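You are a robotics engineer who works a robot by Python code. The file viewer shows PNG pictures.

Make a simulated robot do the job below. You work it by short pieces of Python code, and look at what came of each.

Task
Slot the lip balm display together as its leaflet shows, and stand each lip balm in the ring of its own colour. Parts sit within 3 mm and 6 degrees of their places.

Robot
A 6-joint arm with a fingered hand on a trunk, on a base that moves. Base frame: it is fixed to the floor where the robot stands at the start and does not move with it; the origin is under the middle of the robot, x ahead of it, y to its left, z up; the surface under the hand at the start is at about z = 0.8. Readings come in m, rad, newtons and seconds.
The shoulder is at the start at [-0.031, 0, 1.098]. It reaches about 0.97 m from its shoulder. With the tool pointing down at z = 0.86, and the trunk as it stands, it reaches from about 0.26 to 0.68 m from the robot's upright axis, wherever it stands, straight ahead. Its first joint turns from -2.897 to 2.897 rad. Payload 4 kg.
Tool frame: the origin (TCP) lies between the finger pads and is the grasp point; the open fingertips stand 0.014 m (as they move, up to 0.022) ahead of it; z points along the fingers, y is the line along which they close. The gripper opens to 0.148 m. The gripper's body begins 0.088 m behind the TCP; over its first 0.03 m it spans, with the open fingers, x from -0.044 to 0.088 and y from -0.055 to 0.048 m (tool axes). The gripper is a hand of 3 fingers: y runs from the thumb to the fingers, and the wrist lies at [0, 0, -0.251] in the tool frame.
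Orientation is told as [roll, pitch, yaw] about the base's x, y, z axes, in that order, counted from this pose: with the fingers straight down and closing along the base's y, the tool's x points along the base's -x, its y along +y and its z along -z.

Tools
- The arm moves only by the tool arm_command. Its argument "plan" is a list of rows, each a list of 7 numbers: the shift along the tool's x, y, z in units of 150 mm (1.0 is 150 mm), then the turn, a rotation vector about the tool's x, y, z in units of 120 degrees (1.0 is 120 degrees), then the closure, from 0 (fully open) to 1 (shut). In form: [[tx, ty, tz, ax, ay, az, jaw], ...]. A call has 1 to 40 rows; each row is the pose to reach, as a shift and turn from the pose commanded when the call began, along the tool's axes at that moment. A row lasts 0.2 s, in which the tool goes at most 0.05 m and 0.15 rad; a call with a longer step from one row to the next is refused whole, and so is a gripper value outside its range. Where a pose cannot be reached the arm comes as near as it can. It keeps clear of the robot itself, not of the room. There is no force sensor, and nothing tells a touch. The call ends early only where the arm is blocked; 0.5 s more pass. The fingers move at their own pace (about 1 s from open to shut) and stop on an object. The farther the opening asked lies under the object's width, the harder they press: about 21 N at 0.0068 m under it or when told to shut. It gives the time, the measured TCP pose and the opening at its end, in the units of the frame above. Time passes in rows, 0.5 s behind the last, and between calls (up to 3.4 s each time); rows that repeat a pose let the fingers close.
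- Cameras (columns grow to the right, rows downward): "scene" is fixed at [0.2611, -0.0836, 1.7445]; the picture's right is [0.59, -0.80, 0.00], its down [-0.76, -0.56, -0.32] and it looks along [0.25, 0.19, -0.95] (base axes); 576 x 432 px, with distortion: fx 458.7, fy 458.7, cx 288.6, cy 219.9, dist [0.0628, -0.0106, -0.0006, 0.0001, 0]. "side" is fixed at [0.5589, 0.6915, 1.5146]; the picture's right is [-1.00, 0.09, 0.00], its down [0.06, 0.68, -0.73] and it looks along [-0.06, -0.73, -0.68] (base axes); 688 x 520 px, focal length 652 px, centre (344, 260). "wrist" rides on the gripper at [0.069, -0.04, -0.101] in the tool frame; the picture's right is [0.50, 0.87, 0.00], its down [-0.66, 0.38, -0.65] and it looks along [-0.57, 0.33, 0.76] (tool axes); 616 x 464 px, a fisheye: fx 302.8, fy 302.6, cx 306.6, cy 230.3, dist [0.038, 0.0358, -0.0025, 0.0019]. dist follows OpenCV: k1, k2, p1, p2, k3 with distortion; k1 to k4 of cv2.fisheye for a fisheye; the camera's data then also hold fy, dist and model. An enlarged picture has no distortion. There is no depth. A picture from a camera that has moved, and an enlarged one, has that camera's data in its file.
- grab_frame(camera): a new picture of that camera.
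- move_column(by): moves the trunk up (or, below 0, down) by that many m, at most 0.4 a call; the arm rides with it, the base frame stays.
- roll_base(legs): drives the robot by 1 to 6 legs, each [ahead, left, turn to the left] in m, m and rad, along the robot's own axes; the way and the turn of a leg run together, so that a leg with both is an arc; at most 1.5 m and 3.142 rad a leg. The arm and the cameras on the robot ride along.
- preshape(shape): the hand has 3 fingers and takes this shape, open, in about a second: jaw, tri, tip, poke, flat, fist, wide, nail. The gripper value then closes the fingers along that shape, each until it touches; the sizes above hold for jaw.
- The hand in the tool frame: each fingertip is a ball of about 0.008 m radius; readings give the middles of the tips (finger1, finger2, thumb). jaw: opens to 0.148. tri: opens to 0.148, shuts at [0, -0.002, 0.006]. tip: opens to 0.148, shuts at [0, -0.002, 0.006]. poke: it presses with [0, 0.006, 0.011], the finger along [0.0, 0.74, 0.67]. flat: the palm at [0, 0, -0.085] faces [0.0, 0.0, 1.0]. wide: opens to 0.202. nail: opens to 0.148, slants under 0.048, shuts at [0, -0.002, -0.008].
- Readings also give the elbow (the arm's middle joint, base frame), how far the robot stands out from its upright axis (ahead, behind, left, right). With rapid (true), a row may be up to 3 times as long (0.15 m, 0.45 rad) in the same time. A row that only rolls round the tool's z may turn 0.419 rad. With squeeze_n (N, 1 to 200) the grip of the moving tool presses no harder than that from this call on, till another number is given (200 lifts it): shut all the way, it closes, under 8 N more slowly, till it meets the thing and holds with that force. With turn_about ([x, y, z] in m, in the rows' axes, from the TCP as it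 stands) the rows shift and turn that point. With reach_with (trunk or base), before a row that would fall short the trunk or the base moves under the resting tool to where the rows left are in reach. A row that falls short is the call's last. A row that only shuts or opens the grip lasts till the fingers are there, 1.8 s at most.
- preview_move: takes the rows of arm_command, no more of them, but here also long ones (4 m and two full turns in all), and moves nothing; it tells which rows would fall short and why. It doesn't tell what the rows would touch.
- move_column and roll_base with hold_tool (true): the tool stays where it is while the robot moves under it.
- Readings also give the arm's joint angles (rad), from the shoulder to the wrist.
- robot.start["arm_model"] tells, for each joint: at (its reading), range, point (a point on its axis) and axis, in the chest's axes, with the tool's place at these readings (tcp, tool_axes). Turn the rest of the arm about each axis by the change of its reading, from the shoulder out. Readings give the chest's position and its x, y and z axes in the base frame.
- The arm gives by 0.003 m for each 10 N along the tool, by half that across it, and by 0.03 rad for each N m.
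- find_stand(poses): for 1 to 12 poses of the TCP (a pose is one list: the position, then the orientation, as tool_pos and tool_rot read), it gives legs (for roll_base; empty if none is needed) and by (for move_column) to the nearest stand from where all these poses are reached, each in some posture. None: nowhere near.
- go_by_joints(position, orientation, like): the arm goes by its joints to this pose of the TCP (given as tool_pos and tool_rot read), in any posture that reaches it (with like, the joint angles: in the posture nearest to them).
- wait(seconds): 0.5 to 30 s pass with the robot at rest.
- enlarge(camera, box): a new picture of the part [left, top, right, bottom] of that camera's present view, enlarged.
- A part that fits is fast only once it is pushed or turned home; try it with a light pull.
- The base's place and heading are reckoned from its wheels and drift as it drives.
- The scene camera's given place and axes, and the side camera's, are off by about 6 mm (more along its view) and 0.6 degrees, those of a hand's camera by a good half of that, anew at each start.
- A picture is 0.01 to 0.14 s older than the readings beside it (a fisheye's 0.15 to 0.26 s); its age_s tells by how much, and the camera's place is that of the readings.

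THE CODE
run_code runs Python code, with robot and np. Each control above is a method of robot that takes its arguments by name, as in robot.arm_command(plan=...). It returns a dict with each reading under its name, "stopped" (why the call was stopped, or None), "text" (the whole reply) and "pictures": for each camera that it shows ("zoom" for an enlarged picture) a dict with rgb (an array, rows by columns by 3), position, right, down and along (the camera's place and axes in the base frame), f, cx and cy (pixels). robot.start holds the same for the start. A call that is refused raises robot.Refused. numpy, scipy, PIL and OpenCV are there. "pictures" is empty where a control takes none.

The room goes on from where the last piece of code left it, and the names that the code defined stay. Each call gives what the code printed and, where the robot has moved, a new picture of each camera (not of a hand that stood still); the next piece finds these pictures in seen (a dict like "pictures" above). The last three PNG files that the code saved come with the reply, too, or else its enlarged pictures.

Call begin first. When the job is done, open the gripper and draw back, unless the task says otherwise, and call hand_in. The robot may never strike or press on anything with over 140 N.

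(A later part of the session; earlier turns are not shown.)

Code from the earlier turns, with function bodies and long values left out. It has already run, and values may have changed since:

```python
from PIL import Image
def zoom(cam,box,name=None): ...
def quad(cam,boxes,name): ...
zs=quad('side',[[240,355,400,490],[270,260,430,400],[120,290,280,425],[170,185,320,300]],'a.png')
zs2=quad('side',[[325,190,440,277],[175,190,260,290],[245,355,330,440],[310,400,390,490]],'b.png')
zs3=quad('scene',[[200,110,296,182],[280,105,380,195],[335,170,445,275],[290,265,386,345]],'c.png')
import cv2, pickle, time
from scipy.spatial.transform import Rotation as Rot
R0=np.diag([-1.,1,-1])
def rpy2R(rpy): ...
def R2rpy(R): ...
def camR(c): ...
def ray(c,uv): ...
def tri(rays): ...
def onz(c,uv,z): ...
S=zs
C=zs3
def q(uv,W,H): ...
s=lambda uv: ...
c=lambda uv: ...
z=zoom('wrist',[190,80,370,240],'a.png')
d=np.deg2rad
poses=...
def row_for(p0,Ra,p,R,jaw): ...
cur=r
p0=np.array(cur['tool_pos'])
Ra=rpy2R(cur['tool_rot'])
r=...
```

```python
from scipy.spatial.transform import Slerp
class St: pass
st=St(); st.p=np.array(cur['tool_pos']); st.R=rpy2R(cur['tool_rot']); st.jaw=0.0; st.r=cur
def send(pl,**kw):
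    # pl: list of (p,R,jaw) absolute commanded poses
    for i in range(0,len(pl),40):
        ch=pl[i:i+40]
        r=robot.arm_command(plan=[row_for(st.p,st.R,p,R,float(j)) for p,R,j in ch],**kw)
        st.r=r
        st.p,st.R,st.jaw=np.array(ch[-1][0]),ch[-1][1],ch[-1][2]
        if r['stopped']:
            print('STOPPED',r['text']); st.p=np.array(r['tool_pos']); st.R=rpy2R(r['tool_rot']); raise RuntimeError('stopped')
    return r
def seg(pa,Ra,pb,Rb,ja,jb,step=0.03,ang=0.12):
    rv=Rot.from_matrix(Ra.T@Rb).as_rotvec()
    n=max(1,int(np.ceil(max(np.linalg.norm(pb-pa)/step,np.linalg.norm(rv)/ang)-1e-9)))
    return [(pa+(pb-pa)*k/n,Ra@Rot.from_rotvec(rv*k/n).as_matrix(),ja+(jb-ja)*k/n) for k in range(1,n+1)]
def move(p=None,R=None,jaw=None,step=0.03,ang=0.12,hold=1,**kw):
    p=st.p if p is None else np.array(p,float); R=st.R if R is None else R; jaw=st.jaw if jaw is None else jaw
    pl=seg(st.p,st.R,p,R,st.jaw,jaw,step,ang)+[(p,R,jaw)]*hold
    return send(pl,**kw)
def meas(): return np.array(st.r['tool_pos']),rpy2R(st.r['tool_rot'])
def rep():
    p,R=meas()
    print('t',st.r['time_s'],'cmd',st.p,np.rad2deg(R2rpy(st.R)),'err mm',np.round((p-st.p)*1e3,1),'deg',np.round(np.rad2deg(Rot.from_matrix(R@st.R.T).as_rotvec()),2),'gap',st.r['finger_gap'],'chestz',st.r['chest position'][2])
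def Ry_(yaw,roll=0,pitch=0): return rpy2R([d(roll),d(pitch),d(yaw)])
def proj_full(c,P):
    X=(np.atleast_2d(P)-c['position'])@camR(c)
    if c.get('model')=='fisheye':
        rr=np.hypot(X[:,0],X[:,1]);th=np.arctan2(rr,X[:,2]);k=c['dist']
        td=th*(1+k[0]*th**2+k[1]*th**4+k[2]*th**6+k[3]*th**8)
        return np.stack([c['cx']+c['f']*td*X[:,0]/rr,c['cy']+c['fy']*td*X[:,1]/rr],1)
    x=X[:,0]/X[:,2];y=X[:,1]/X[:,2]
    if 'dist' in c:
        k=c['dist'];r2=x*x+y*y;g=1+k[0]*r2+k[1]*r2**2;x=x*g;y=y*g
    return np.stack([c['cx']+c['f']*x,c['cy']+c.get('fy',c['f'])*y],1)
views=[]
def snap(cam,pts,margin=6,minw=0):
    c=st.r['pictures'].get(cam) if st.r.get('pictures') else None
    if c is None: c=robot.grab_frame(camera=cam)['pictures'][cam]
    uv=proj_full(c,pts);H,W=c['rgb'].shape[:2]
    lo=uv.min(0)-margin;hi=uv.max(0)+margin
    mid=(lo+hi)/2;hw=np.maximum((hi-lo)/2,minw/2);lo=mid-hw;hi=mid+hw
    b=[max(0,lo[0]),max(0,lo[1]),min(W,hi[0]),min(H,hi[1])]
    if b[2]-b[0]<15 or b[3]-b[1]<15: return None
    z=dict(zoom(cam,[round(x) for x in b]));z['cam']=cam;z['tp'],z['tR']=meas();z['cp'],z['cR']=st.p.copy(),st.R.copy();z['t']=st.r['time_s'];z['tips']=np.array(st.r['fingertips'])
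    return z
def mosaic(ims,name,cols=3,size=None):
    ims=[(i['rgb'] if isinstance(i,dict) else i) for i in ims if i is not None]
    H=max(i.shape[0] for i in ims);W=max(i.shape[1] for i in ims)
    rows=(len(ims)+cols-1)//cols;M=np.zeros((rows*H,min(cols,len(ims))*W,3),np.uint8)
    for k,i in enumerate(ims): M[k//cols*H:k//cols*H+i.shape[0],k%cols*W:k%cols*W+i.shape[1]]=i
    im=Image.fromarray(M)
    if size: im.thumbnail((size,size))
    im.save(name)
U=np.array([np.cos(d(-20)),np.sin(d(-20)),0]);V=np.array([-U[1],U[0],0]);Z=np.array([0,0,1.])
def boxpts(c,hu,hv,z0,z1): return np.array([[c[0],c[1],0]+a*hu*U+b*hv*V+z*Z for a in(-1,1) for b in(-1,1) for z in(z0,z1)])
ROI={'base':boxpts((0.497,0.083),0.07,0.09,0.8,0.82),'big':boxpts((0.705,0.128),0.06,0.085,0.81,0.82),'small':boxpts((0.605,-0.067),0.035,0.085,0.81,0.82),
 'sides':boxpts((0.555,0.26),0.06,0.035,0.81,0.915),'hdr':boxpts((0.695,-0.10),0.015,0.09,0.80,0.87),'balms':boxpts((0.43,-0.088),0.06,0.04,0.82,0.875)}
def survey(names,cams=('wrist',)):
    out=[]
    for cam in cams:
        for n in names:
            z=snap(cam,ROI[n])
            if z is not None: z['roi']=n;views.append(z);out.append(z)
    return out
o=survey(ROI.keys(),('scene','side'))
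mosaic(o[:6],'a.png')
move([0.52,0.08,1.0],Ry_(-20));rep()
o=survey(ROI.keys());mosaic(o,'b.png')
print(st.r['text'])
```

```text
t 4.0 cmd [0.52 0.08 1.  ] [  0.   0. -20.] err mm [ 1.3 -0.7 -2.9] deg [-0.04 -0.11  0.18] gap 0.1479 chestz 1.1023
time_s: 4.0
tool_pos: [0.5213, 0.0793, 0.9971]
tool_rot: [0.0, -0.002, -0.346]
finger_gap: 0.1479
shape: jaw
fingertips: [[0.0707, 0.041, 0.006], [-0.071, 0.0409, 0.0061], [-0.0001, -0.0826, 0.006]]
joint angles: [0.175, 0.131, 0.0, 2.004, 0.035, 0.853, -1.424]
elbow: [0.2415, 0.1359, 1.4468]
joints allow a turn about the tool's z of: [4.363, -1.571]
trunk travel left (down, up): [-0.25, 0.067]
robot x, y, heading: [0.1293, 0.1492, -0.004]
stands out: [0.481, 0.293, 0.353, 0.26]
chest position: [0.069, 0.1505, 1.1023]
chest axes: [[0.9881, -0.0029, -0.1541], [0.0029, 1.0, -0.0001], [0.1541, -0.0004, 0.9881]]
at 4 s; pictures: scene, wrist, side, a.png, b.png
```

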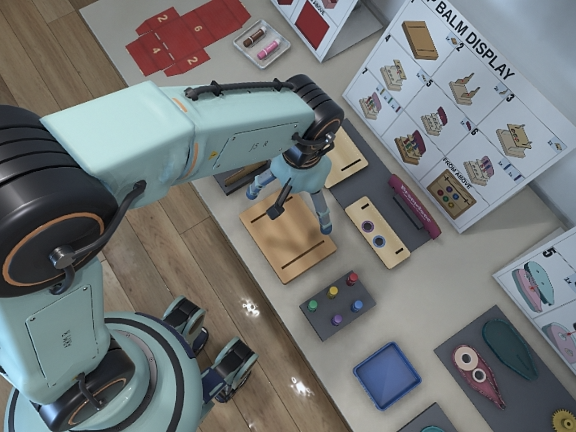

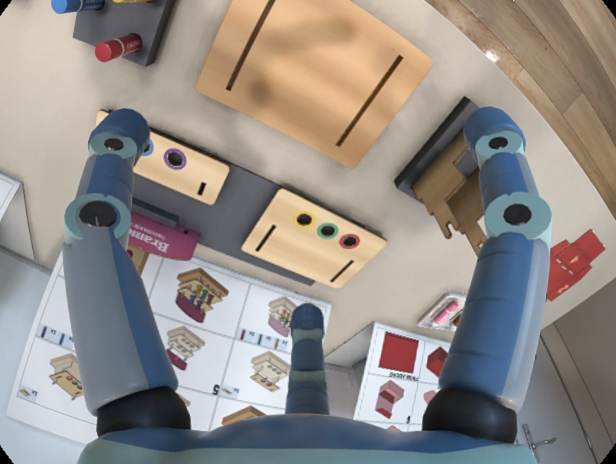

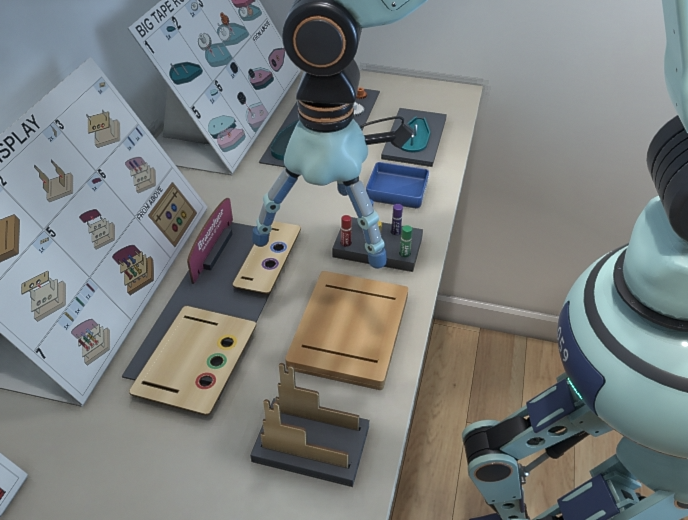

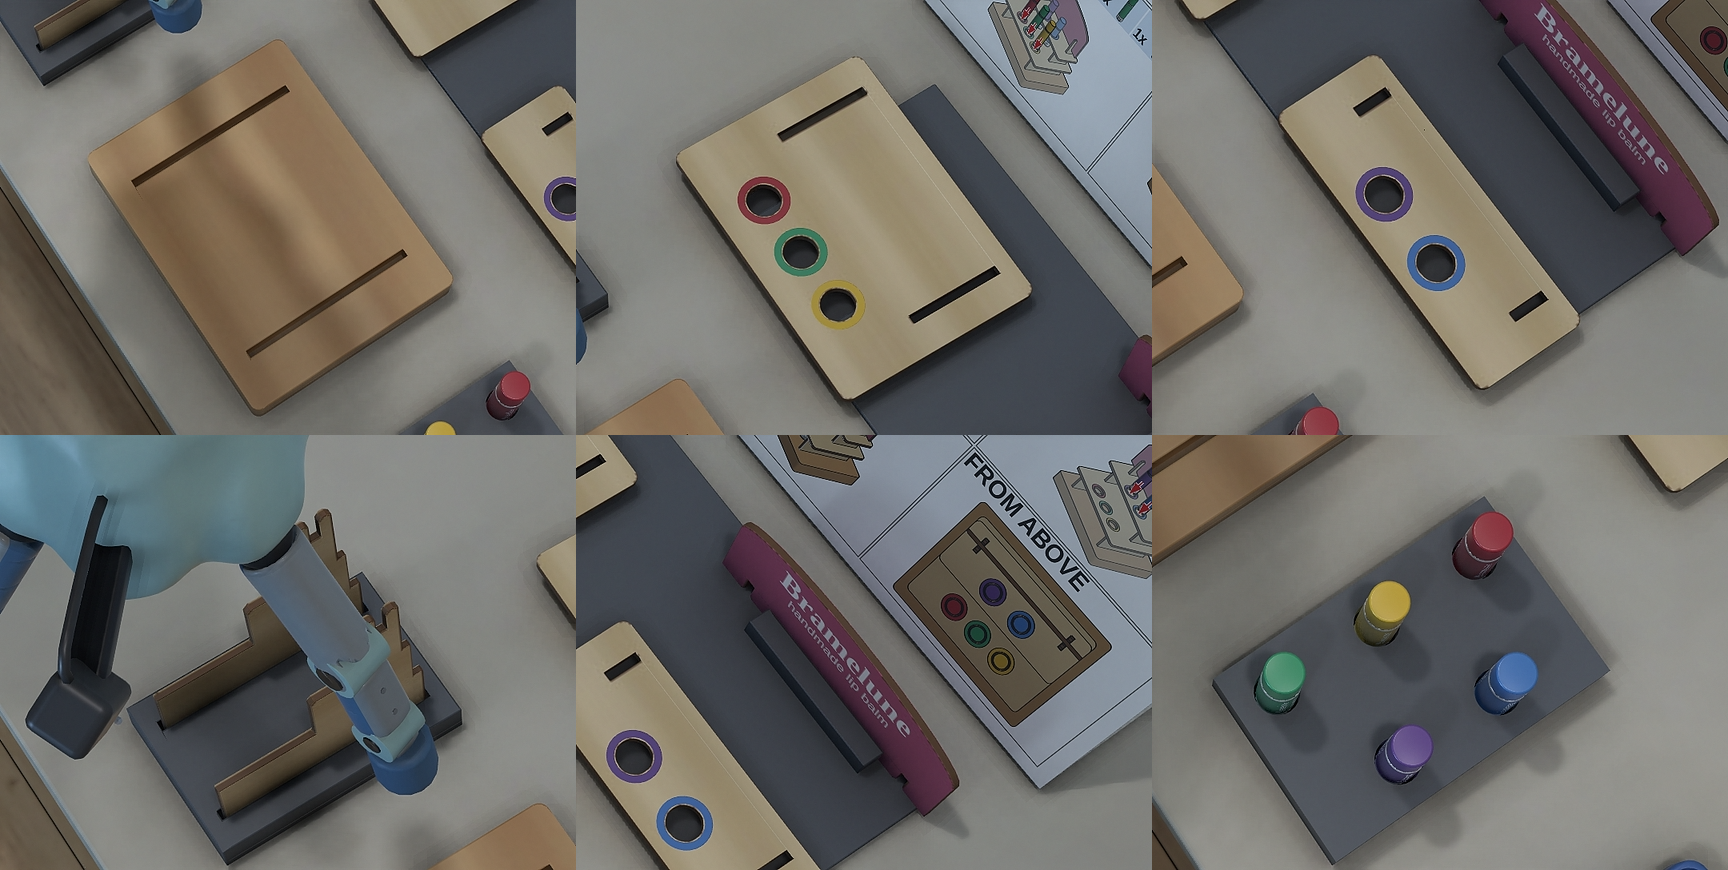

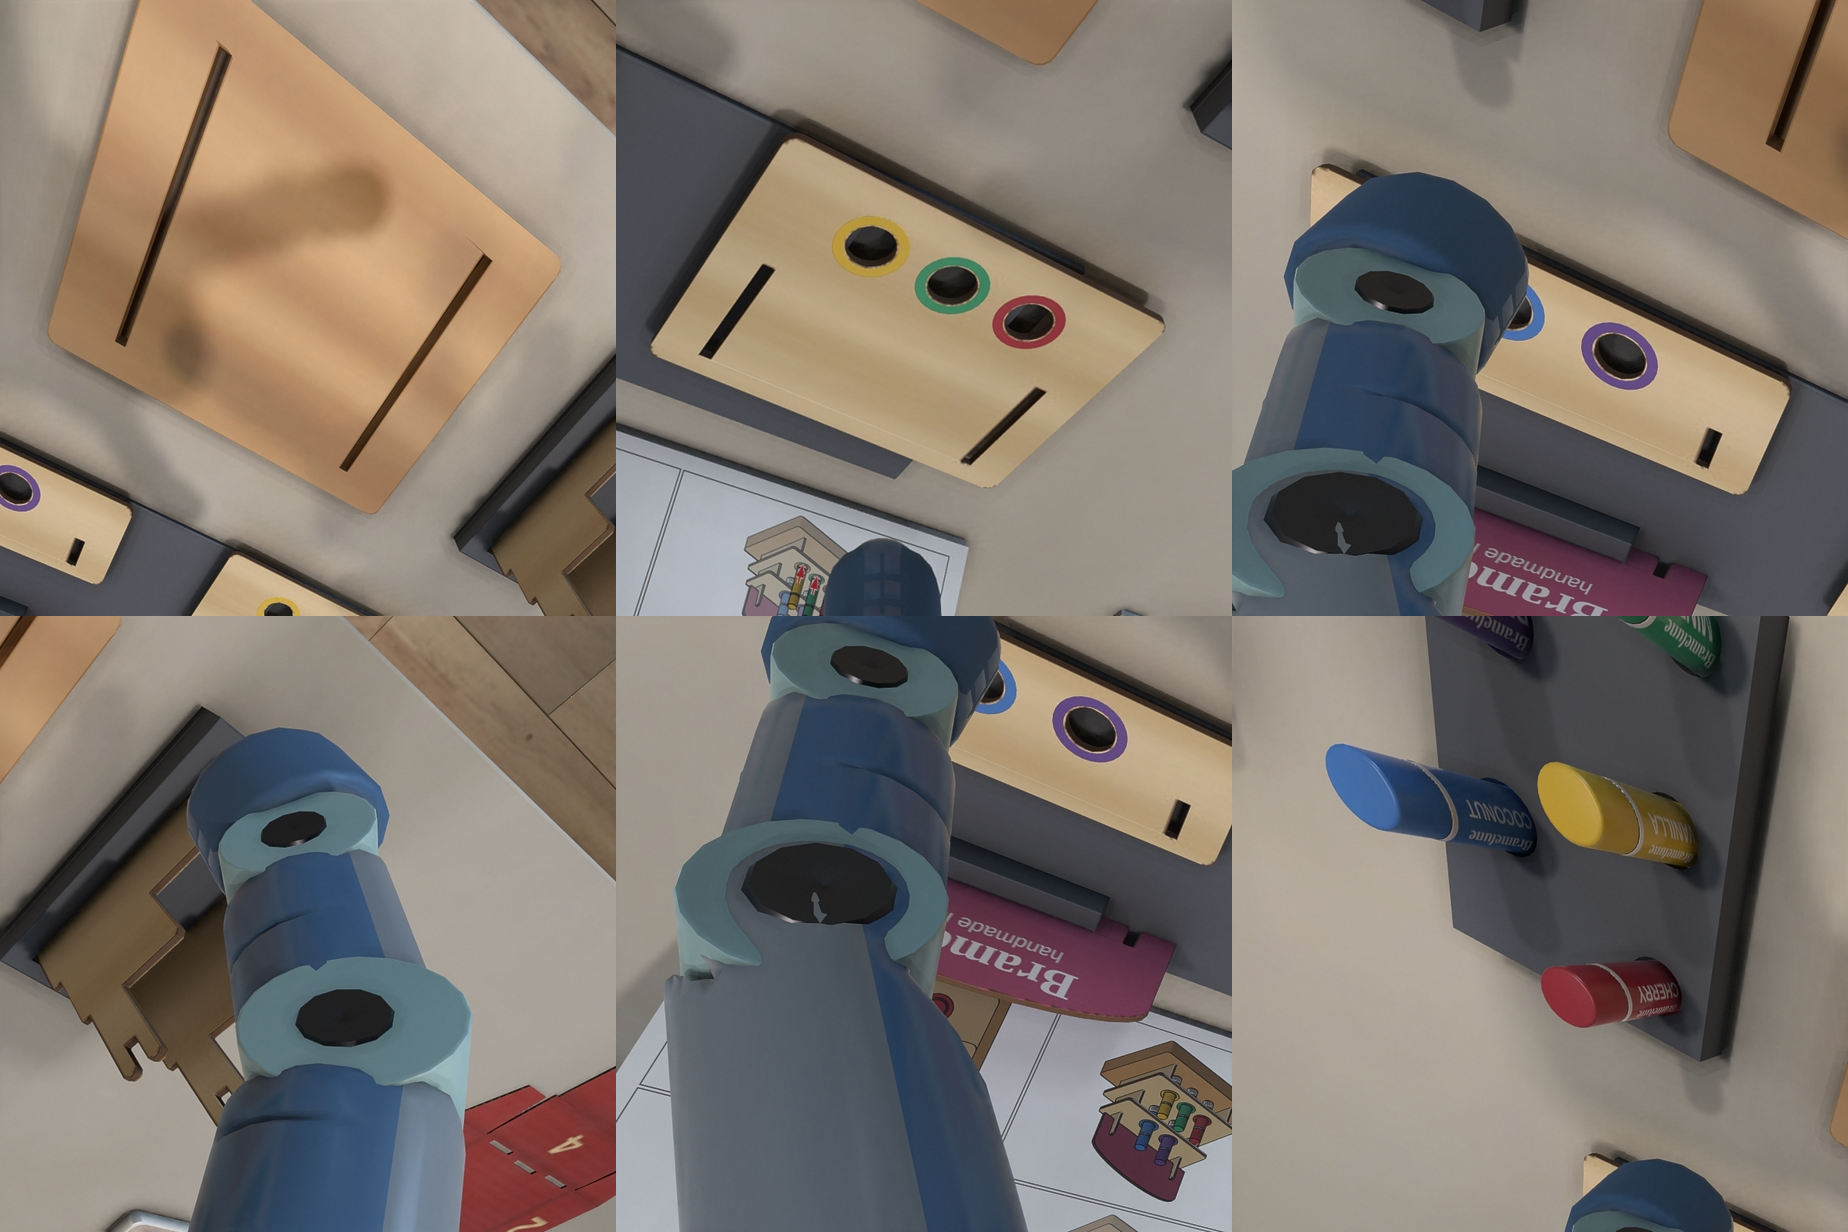

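```python
move(hold=3);rep()
st.r=robot.wait(seconds=1);rep()
allv=[]
for p,R,names in [([0.47,0.10,1.0],Ry_(-20),['base','big','small','sides']),
                  ([0.53,0.20,1.0],Ry_(-110),['base','big','small','sides']),
                  ([0.60,0.12,0.98],Ry_(-110),['base','big','small','hdr']),
                  ([0.60,0.0,0.98],Ry_(-110),['base','small','hdr','balms']),
                  ([0.62,0.0,0.98],Ry_(-200),['base','small','big','balms'])]:
    if abs(np.rad2deg(R2rpy(st.R)[2])-np.rad2deg(R2rpy(R)[2]))>170 and False: pass
    move(p,R,hold=3);rep()
    o=survey(names);allv+=o
mosaic(allv,'a.png',cols=4,size=1800)
```

```text
t 4.8 cmd [0.52 0.08 1.  ] [  0.   0. -20.] err mm [ 1.3 -0.5 -2.6] deg [-0.17 -0.12  0.18] gap 0.1479 chestz 1.1023
t 5.8 cmd [0.52 0.08 1.  ] [  0.   0. -20.] err mm [ 1.3 -0.5 -2.6] deg [-0.17 -0.12  0.18] gap 0.1479 chestz 1.1023
t 6.9 cmd [0.47 0.1  1.  ] [  0.   0. -20.] err mm [ 0.1 -2.7 -1.1] deg [-0.17 -0.12  0.18] gap 0.1479 chestz 1.1023
t 10.4 cmd [0.53 0.2  1.  ] [   0.    0. -110.] err mm [-1.   1.5 -0.5] deg [-0.27 -0.08  0.05] gap 0.1479 chestz 1.1023
t 11.9 cmd [0.6  0.12 0.98] [   0.    0. -110.] err mm [-1.1  0.1  1.6] deg [-0.13 -0.01  0.05] gap 0.1479 chestz 1.1023
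t 13.4 cmd [0.6  0.   0.98] [   0.    0. -110.] err mm [-1.7 -1.  -1.3] deg [-0.13 -0.01  0.05] gap 0.1479 chestz 1.1023
t 16.9 cmd [0.62 0.   0.98] [  0.   0. 160.] err mm [-1.1  1.2 -0.1] deg [-0.23  0.21 -0.03] gap 0.1479 chestz 1.1023
at 17 s; pictures: scene, wrist, side, a.png
```

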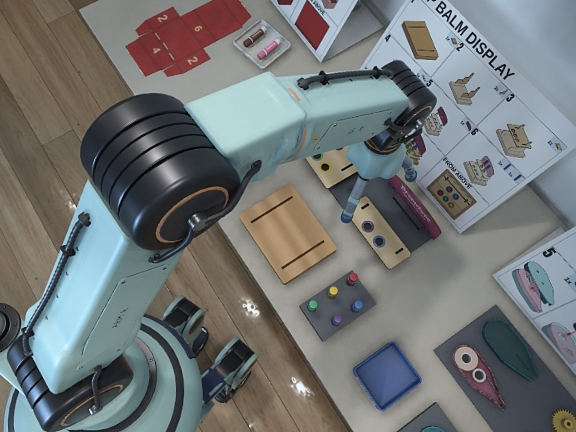

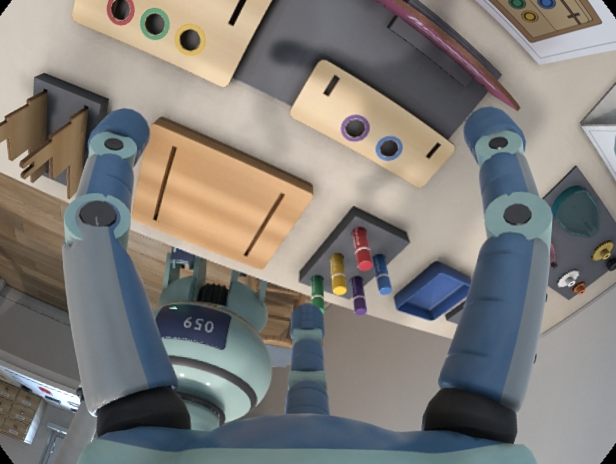

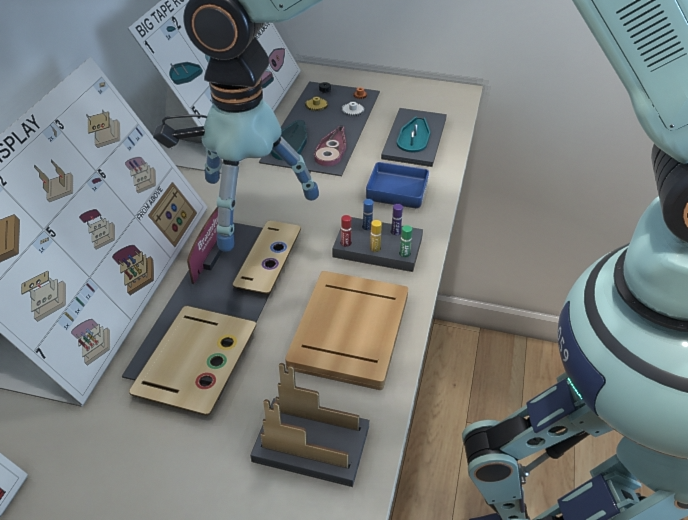

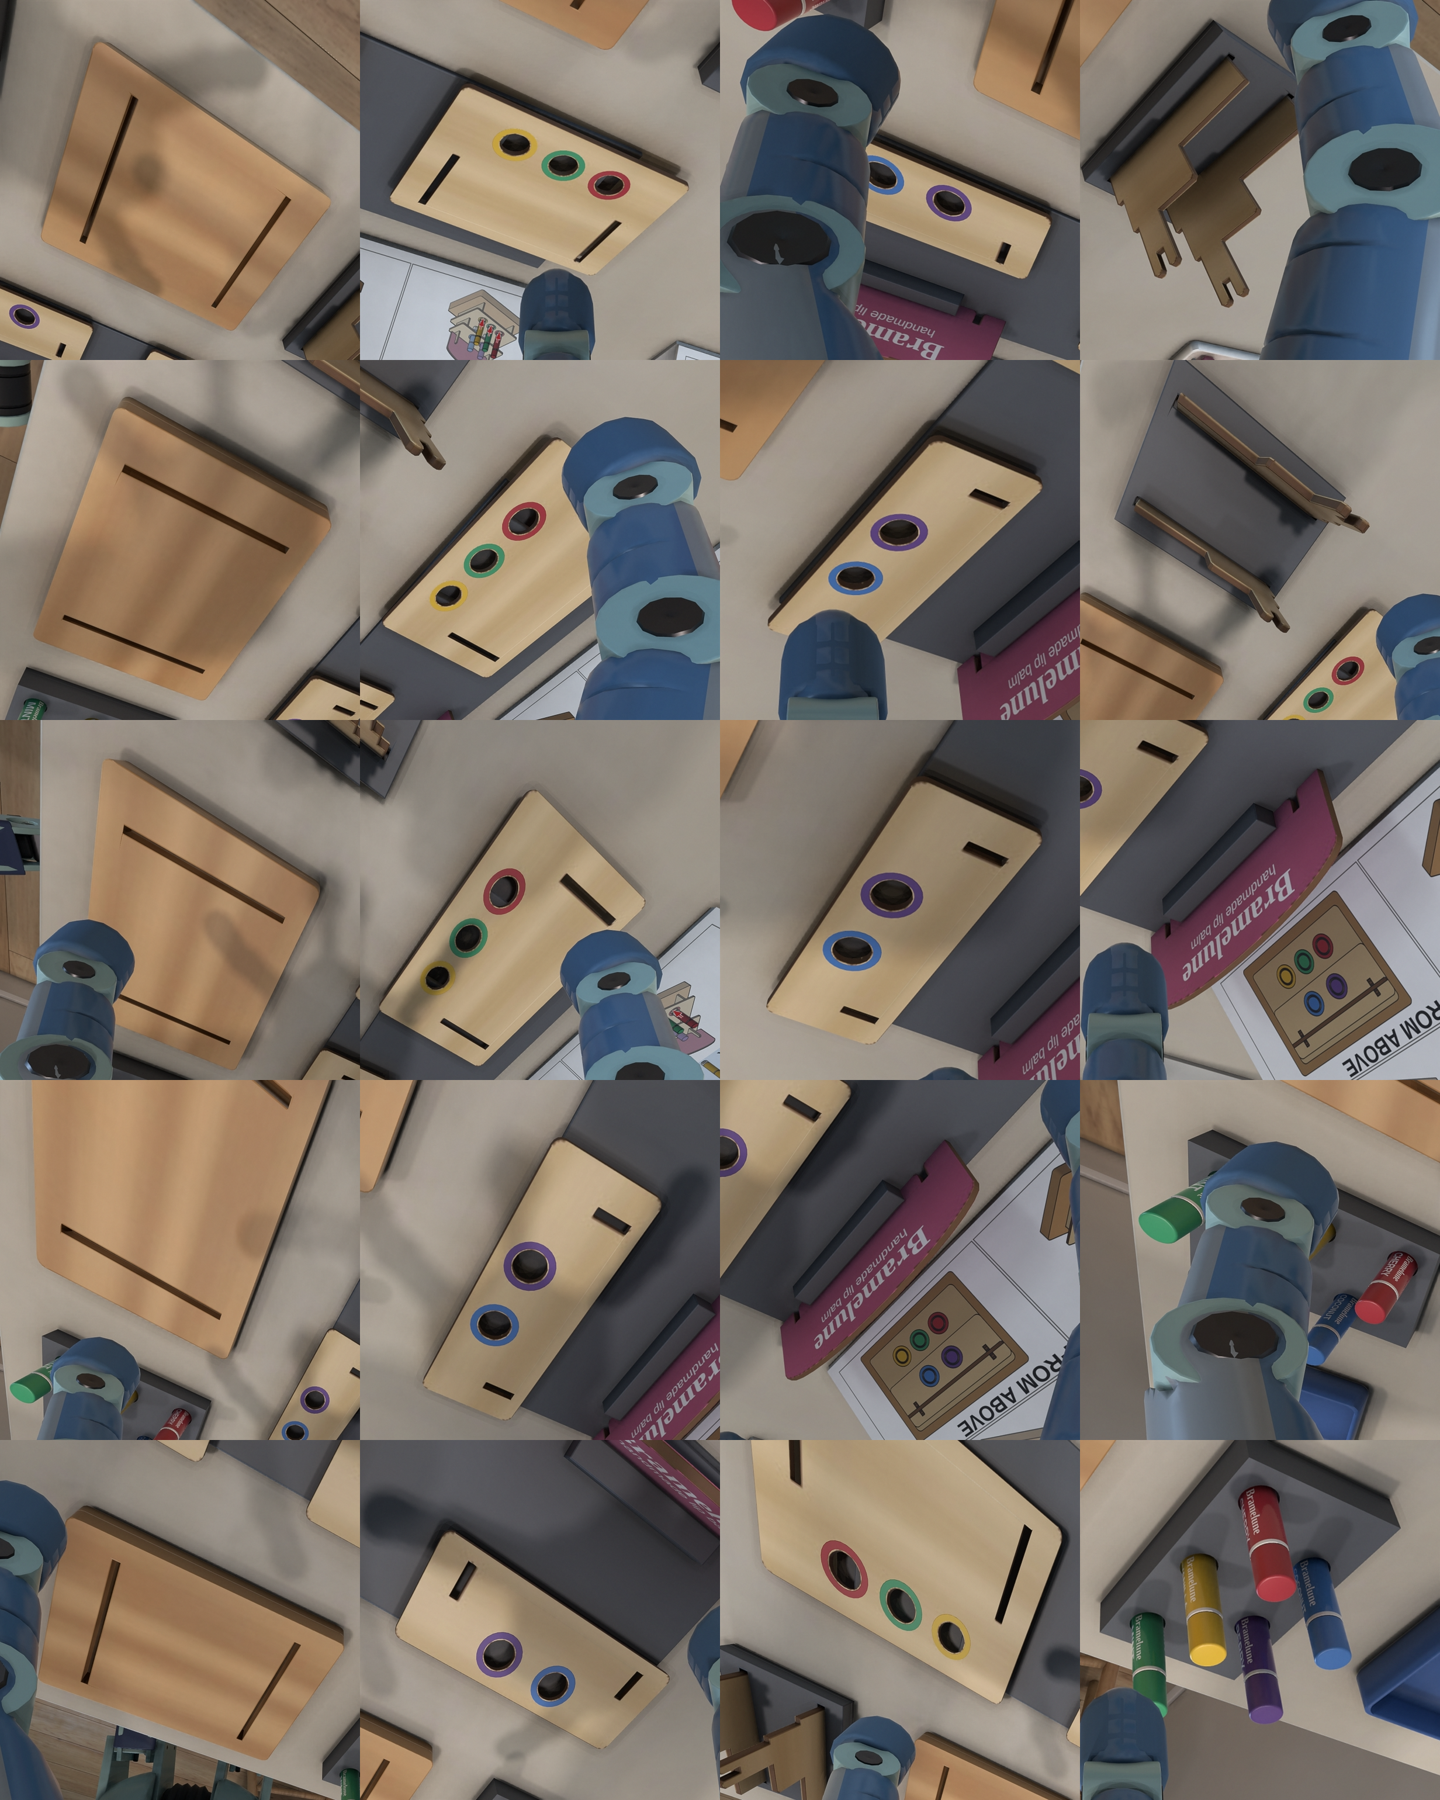

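```python
def Rt(yaw,ax,ang): return Rot.from_rotvec(np.array(ax)*d(ang)).as_matrix()@Ry_(yaw)
allv=[]
for p,R,names in [([0.56,0.10,0.97],Ry_(-200),['base','small','big','sides']),
                  ([0.56,0.08,0.99],Rt(-160,V,-25),['base','small','big','hdr']),
                  ([0.54,0.06,0.99],Rt(-110,U,25),['base','small','big','sides']),
                  ([0.54,0.08,0.99],Rt(-110,U,-25),['base','small','big','balms']),
                  ([0.52,0.06,0.99],Rt(-60,V,25),['base','small','big','balms']),
                  ([0.56,0.06,0.99],Rt(-20,V,-25),['base','small','big','hdr']),
                  ([0.45,-0.06,0.99],Rt(-20,V,0),['base','small','big','balms']),
                  ([0.50,0.22,0.99],Rt(-20,V,0),['base','big','sides']),
                  ([0.50,0.08,0.99],Rt(50,V,0),['base','small','big','sides']),
                  ]:
    move(p,R,hold=3);rep()
    o=survey(names);allv+=o
mosaic(allv,'a.png',cols=6,size=1800)
```

```text
t 18.4 cmd [0.56 0.1  0.97] [  0.   0. 160.] err mm [-1.6  2.4  1.4] deg [-0.23  0.21  0.08] gap 0.1479 chestz 1.1023
t 20.5 cmd [0.56 0.08 0.99] [  16.6854   18.8895 -157.2051] err mm [0.3 0.4 0.6] deg [0.03 0.24 0.14] gap 0.1479 chestz 1.1023
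t 23.0 cmd [0.54 0.06 0.99] [   0.   25. -110.] err mm [-0.9 -0.7 -0.3] deg [0.07 0.08 0.1 ] gap 0.1479 chestz 1.1023
t 25.3 cmd [0.54 0.08 0.99] [   0.  -25. -110.] err mm [0.1 1.  0.4] deg [-0.18 -0.05  0.04] gap 0.1479 chestz 1.1023
t 28.0 cmd [0.52 0.06 0.99] [-16.6854  18.8895 -62.7949] err mm [-0.5 -0.2  0.9] deg [ 0.2   0.03 -0.2 ] gap 0.1479 chestz 1.1023
t 30.7 cmd [0.56 0.06 0.99] [  0. -25. -20.] err mm [-1.2  0.5  0.1] deg [-0.23 -0.02  0.08] gap 0.1479 chestz 1.1023
t 32.6 cmd [ 0.45 -0.06  0.99] [  0.   0. -20.] err mm [1.7 1.8 2. ] deg [-0.02 -0.23  0.18] gap 0.1479 chestz 1.1023
t 35.4 cmd [0.5  0.22 0.99] [  0.   0. -20.] err mm [-3.3  0.5 -2.7] deg [-0.13 -0.2   0.18] gap 0.1479 chestz 1.1023
t 38.3 cmd [0.5  0.08 0.99] [ 0.  0. 50.] err mm [-2.9 -0.5  2.2] deg [0.19 0.14 0.13] gap 0.1479 chestz 1.1023
at 38 s; pictures: scene, wrist, side, a.png
```

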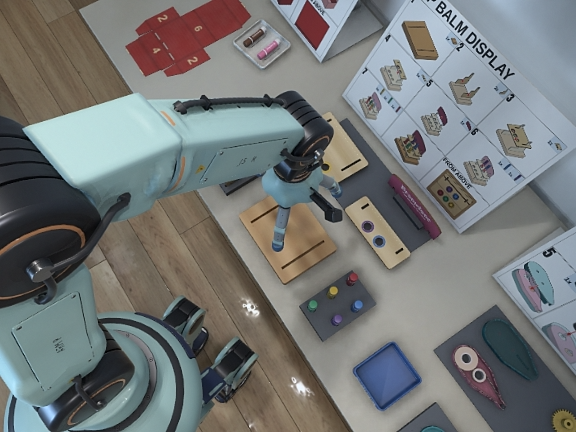

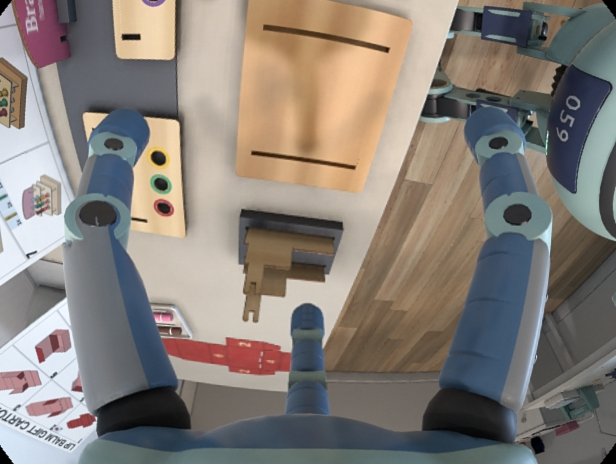

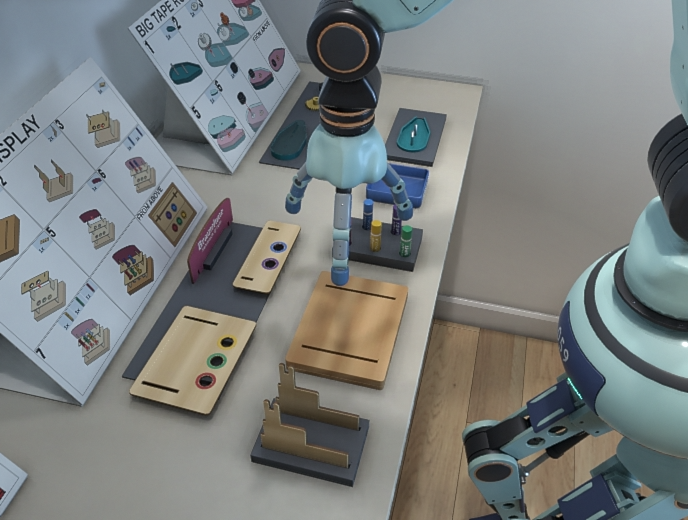

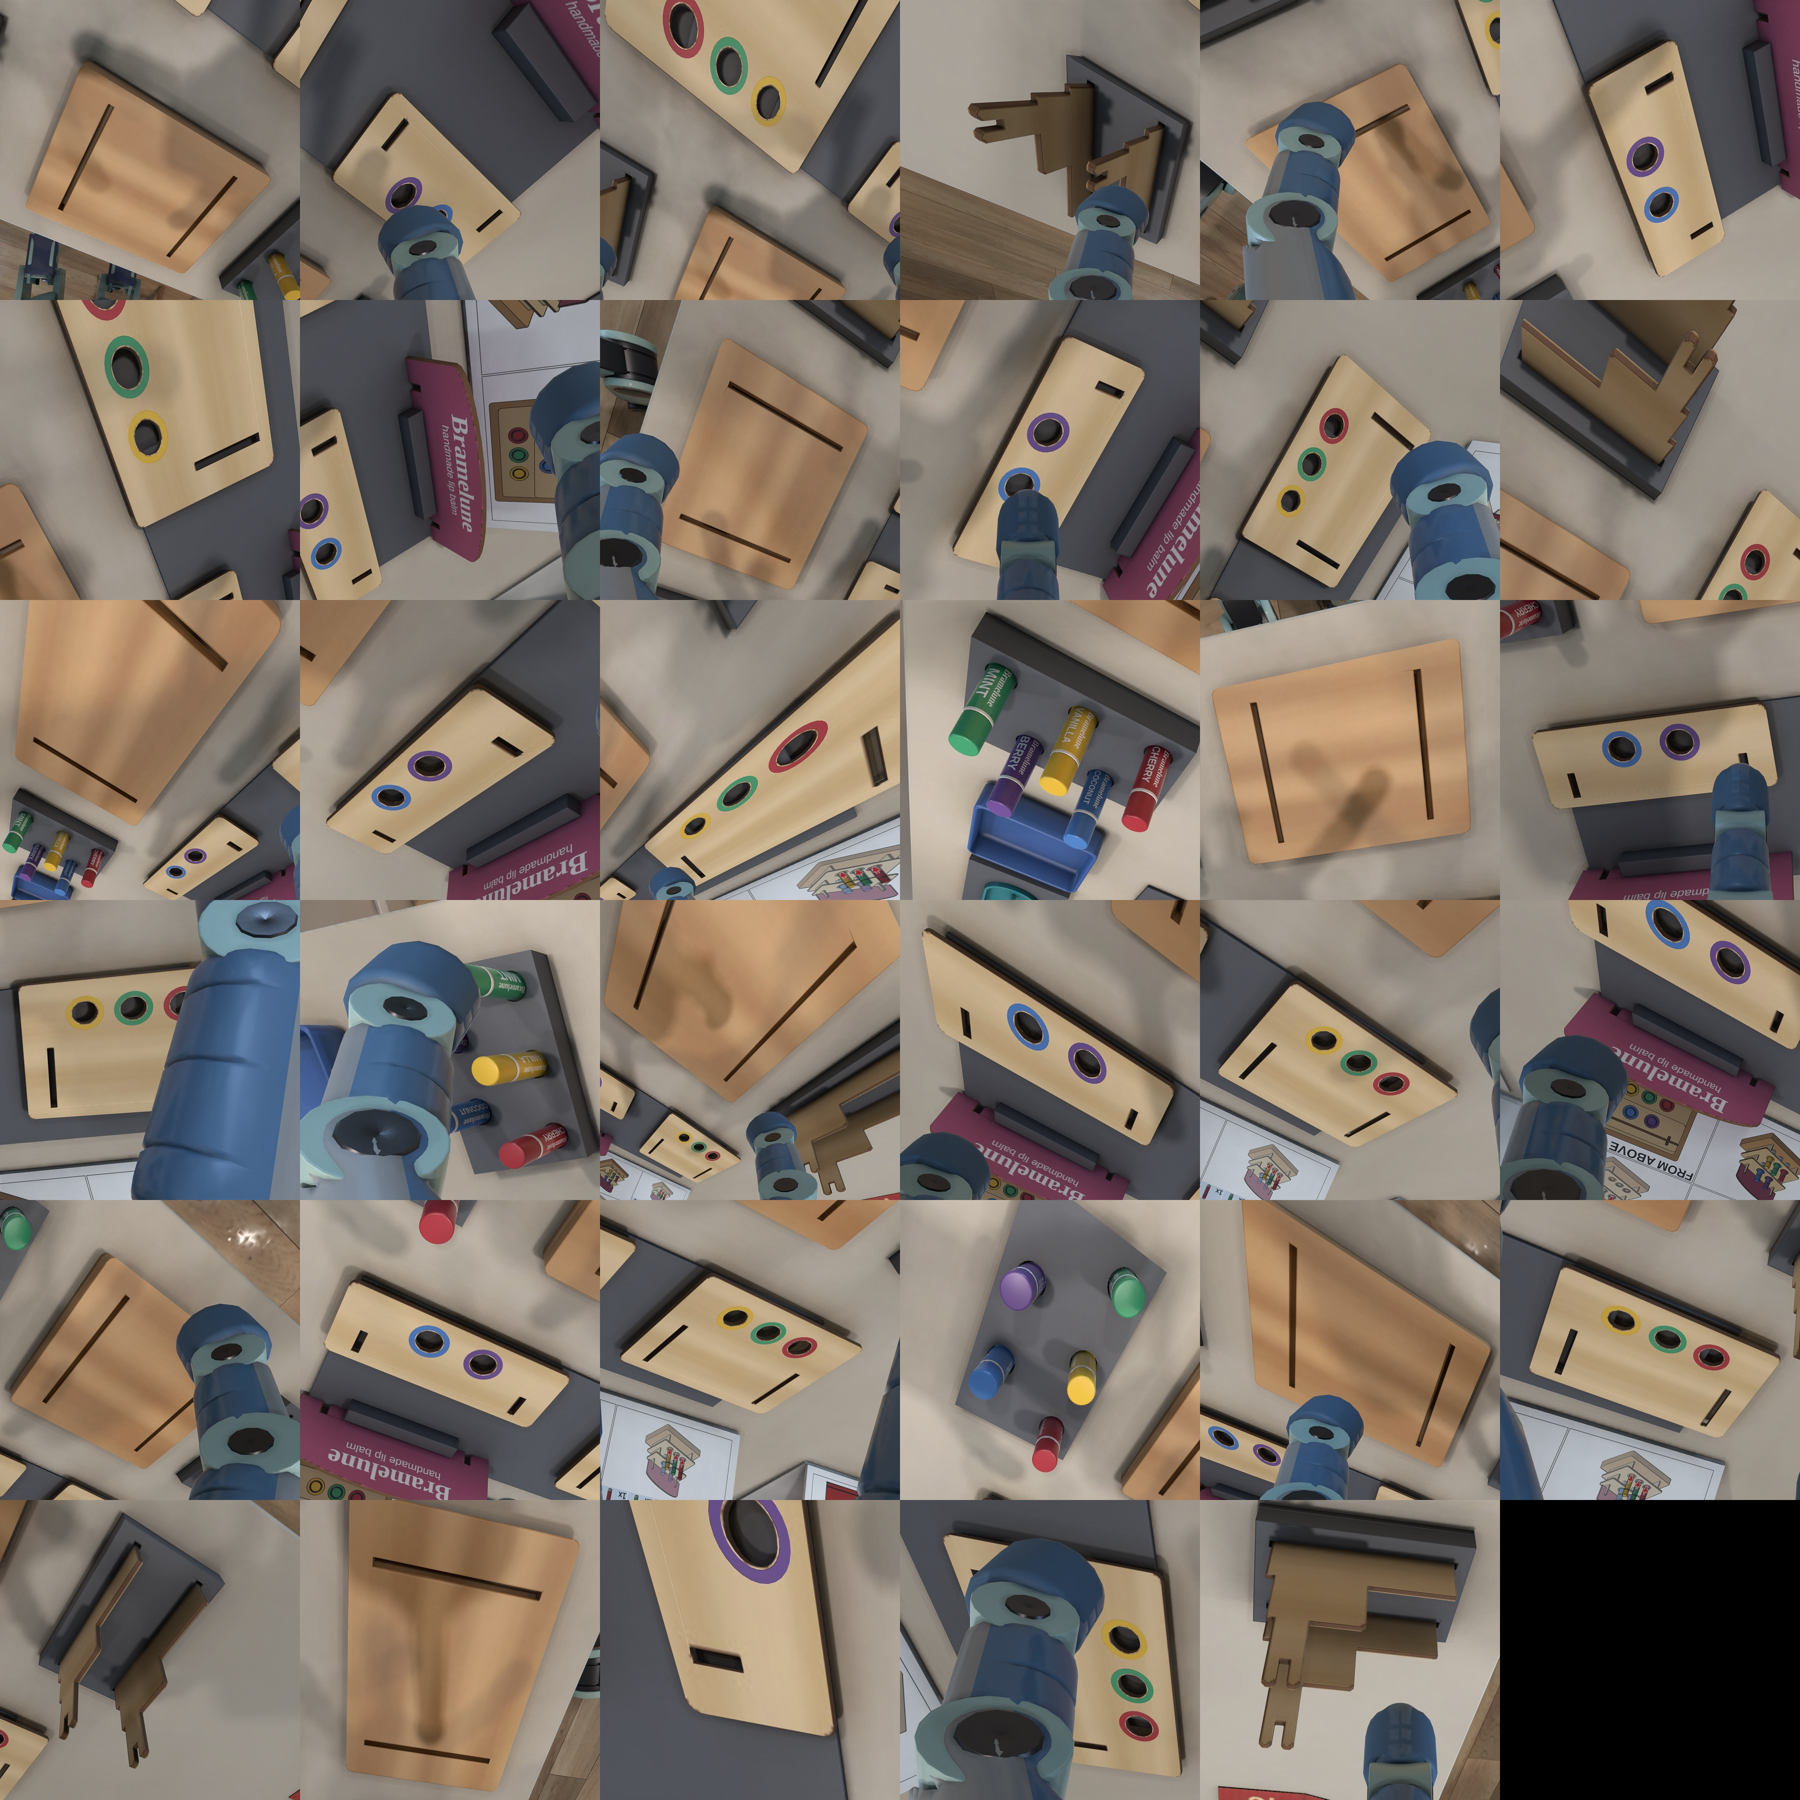

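```python
def projp(c,P,pos=None,Rc=None):
    pos=c['position'] if pos is None else pos; Rc=camR(c) if Rc is None else Rc
    X=(np.atleast_2d(P)-pos)@Rc
    return np.stack([c['cx']+c['f']*X[:,0]/X[:,2],c['cy']+c['f']*X[:,1]/X[:,2]],1)
def ortho(c,o,ex,ey,w,h,res,pos=None,Rc=None):
    nx,ny=int(w/res),int(h/res)
    gx,gy=np.meshgrid((np.arange(nx)-nx/2)*res,(np.arange(ny)-ny/2)*res)
    P=np.array(o)+gx.reshape(-1,1)*ex+gy.reshape(-1,1)*ey
    uv=projp(c,P,pos,Rc).reshape(ny,nx,2).astype(np.float32)
    im=cv2.remap(c['rgb'],uv[...,0],uv[...,1],cv2.INTER_LINEAR,borderValue=(128,128,128))
    return im,(lambda xy:np.array(o)+(xy[0]-nx/2)*res*ex+(xy[1]-ny/2)*res*ey)
cen={'base':(0.497,0.083,0.818),'big':(0.705,0.128,0.816),'small':(0.605,-0.067,0.816)}
hues={'red':(175,8),'green':(76,12),'yellow':(23,5),'purple':(133,12),'blue':(107,7)}
obs=[]
res=0.00025
for vi,v in enumerate(views):
    if v['roi'] not in cen: continue
    im,back=ortho(v,cen[v['roi']],-V,-U,0.21,0.17,res)
    hsv=cv2.cvtColor(im,cv2.COLOR_RGB2HSV).astype(int)
    g=im.astype(float).mean(2)
    bg=cv2.morphologyEx(g,cv2.MORPH_CLOSE,np.ones((41,41)))
    n,lab,stt,ce=cv2.connectedComponentsWithStats((g<0.66*bg).astype(np.uint8))
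    Lexp={'base':0.107,'big':0.056,'small':0.021}[v['roi']]
    for k in range(1,n):
        x,y,w,h,a=stt[k]
        if abs(h*res-Lexp)<0.004+0.04*Lexp and 0.003<a/h*res<0.008 and w*res<0.013:
            ys,xs=np.nonzero(lab==k);mid=np.array([xs.mean(),ys.mean()])
            vv=(back(mid)-cen[v['roi']])@V
            if abs(abs(vv)-0.06)>0.015: continue
            obs.append((vi,v['roi']+('L' if vv>0 else 'R'),projp(v,back(mid))[0]))
    for nme,(h0,dh) in hues.items():
        if (v['roi']=='big')!=(nme in('red','green','yellow')) or v['roi']=='base': continue
        m=(np.abs((hsv[...,0]-h0+90)%180-90)<=dh)&(hsv[...,1]>(140 if nme=='yellow' else 75))&(hsv[...,2]>50)
        cs,_=cv2.findContours(m.astype(np.uint8),cv2.RETR_LIST,cv2.CHAIN_APPROX_NONE)
        for cc in cs:
            if len(cc)<200: continue
            (ex,ey),(a,b),_=cv2.fitEllipse(cc)
            if 0.027<a*res<0.034 and 0.027<b*res<0.034 and abs(cv2.contourArea(cc)/(np.pi*a*b/4)-1)<0.03:
                obs.append((vi,nme,projp(v,back((ex,ey)))[0]));break
from collections import Counter
print(Counter(o[1] for o in obs)); print(Counter((views[o[0]]['cam'],views[o[0]]['t']) for o in obs))
# check camera-in-tool from the readings
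for v in views[12::8]:
    print(v['tR'].T@(v['position']-v['tp']),Rot.from_matrix(v['tR'].T@camR(v)).as_rotvec())
```

```text
Counter({'baseR': 15, 'smallL': 15, 'bigR': 14, 'baseL': 13, 'smallR': 11, 'bigL': 10})
Counter({('scene', 2.3): 6, ('side', 2.3): 6, ('wrist', 4.0): 5, ('wrist', 6.9): 5, ('wrist', 11.9): 5, ('wrist', 16.9): 5, ('wrist', 23.0): 5, ('wrist', 25.3): 5, ('wrist', 30.7): 5, ('wrist', 32.6): 5, ('wrist', 10.4): 4, ('wrist', 18.4): 4, ('wrist', 20.5): 4, ('wrist', 28.0): 4, ('wrist', 35.4): 4, ('wrist', 13.4): 3, ('wrist', 38.3): 3})
[ 0.0705 -0.0395 -0.1005] [-0.6448 -0.3716  1.0013]
[ 0.0686 -0.0403 -0.0986] [-0.6457 -0.3728  1.0004]
[ 0.0701 -0.0399 -0.0996] [-0.645  -0.3724  1.0008]
[ 0.0704 -0.04   -0.1005] [-0.6457 -0.3729  0.9996]
[ 0.0683 -0.039  -0.0999] [-0.6451 -0.3724  1.0006]
[ 0.0682 -0.0401 -0.0993] [-0.6458 -0.3739  1.0006]
[ 0.0686 -0.0398 -0.1001] [-0.6464 -0.3714  1.0016]
[ 0.0677 -0.0393 -0.1005] [-0.6466 -0.3726  0.998 ]
at 38 s; pictures: none, as the robot has not moved
```

```python
ims=[]
for vi in [12,13,14,26,27,28]:
    v=views[vi]
    if v['roi'] in cen:
        im,back=ortho(v,cen[v['roi']],-V,-U,0.21,0.17,res);ims.append(im)
mosaic(ims,'a.png',cols=2)
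for v in views[12::4]:
    print(v['t'],v['tR'].T@(v['position']-v['tp']),v['cR'].T@(v['position']-v['cp']))
```

```text
4.0 [ 0.0705 -0.0395 -0.1005] [ 0.0691 -0.0399 -0.0975]
4.0 [ 0.0705 -0.0395 -0.1005] [ 0.0691 -0.0399 -0.0975]
6.9 [ 0.0686 -0.0403 -0.0986] [ 0.0677 -0.0428 -0.0974]
10.4 [ 0.0685 -0.0388 -0.1002] [ 0.0699 -0.0406 -0.0993]
11.9 [ 0.0701 -0.0399 -0.0996] [ 0.07   -0.0411 -0.101 ]
13.4 [ 0.0679 -0.0396 -0.1002] [ 0.0666 -0.041  -0.0987]
16.9 [ 0.0704 -0.04   -0.1005] [ 0.0692 -0.0412 -0.1001]
18.4 [ 0.0692 -0.0395 -0.0994] [ 0.067  -0.0418 -0.1005]
20.5 [ 0.0683 -0.039  -0.0999] [ 0.0691 -0.039  -0.1002]
23.0 [ 0.0687 -0.0394 -0.1012] [ 0.0676 -0.0398 -0.1014]
25.3 [ 0.0682 -0.0401 -0.0993] [ 0.0692 -0.0405 -0.0998]
28.0 [ 0.0679 -0.0389 -0.101 ] [ 0.0679 -0.0398 -0.1019]
30.7 [ 0.0686 -0.0398 -0.1001] [ 0.0698 -0.0397 -0.1007]
32.6 [ 0.0687 -0.0407 -0.0974] [ 0.0679 -0.0388 -0.0991]
35.4 [ 0.0677 -0.0393 -0.1005] [ 0.0713 -0.0401 -0.0976]
38.3 [ 0.068  -0.0396 -0.0982] [ 0.0702 -0.0383 -0.1002]
at 38 s; pictures: none, as the robot has not moved
```

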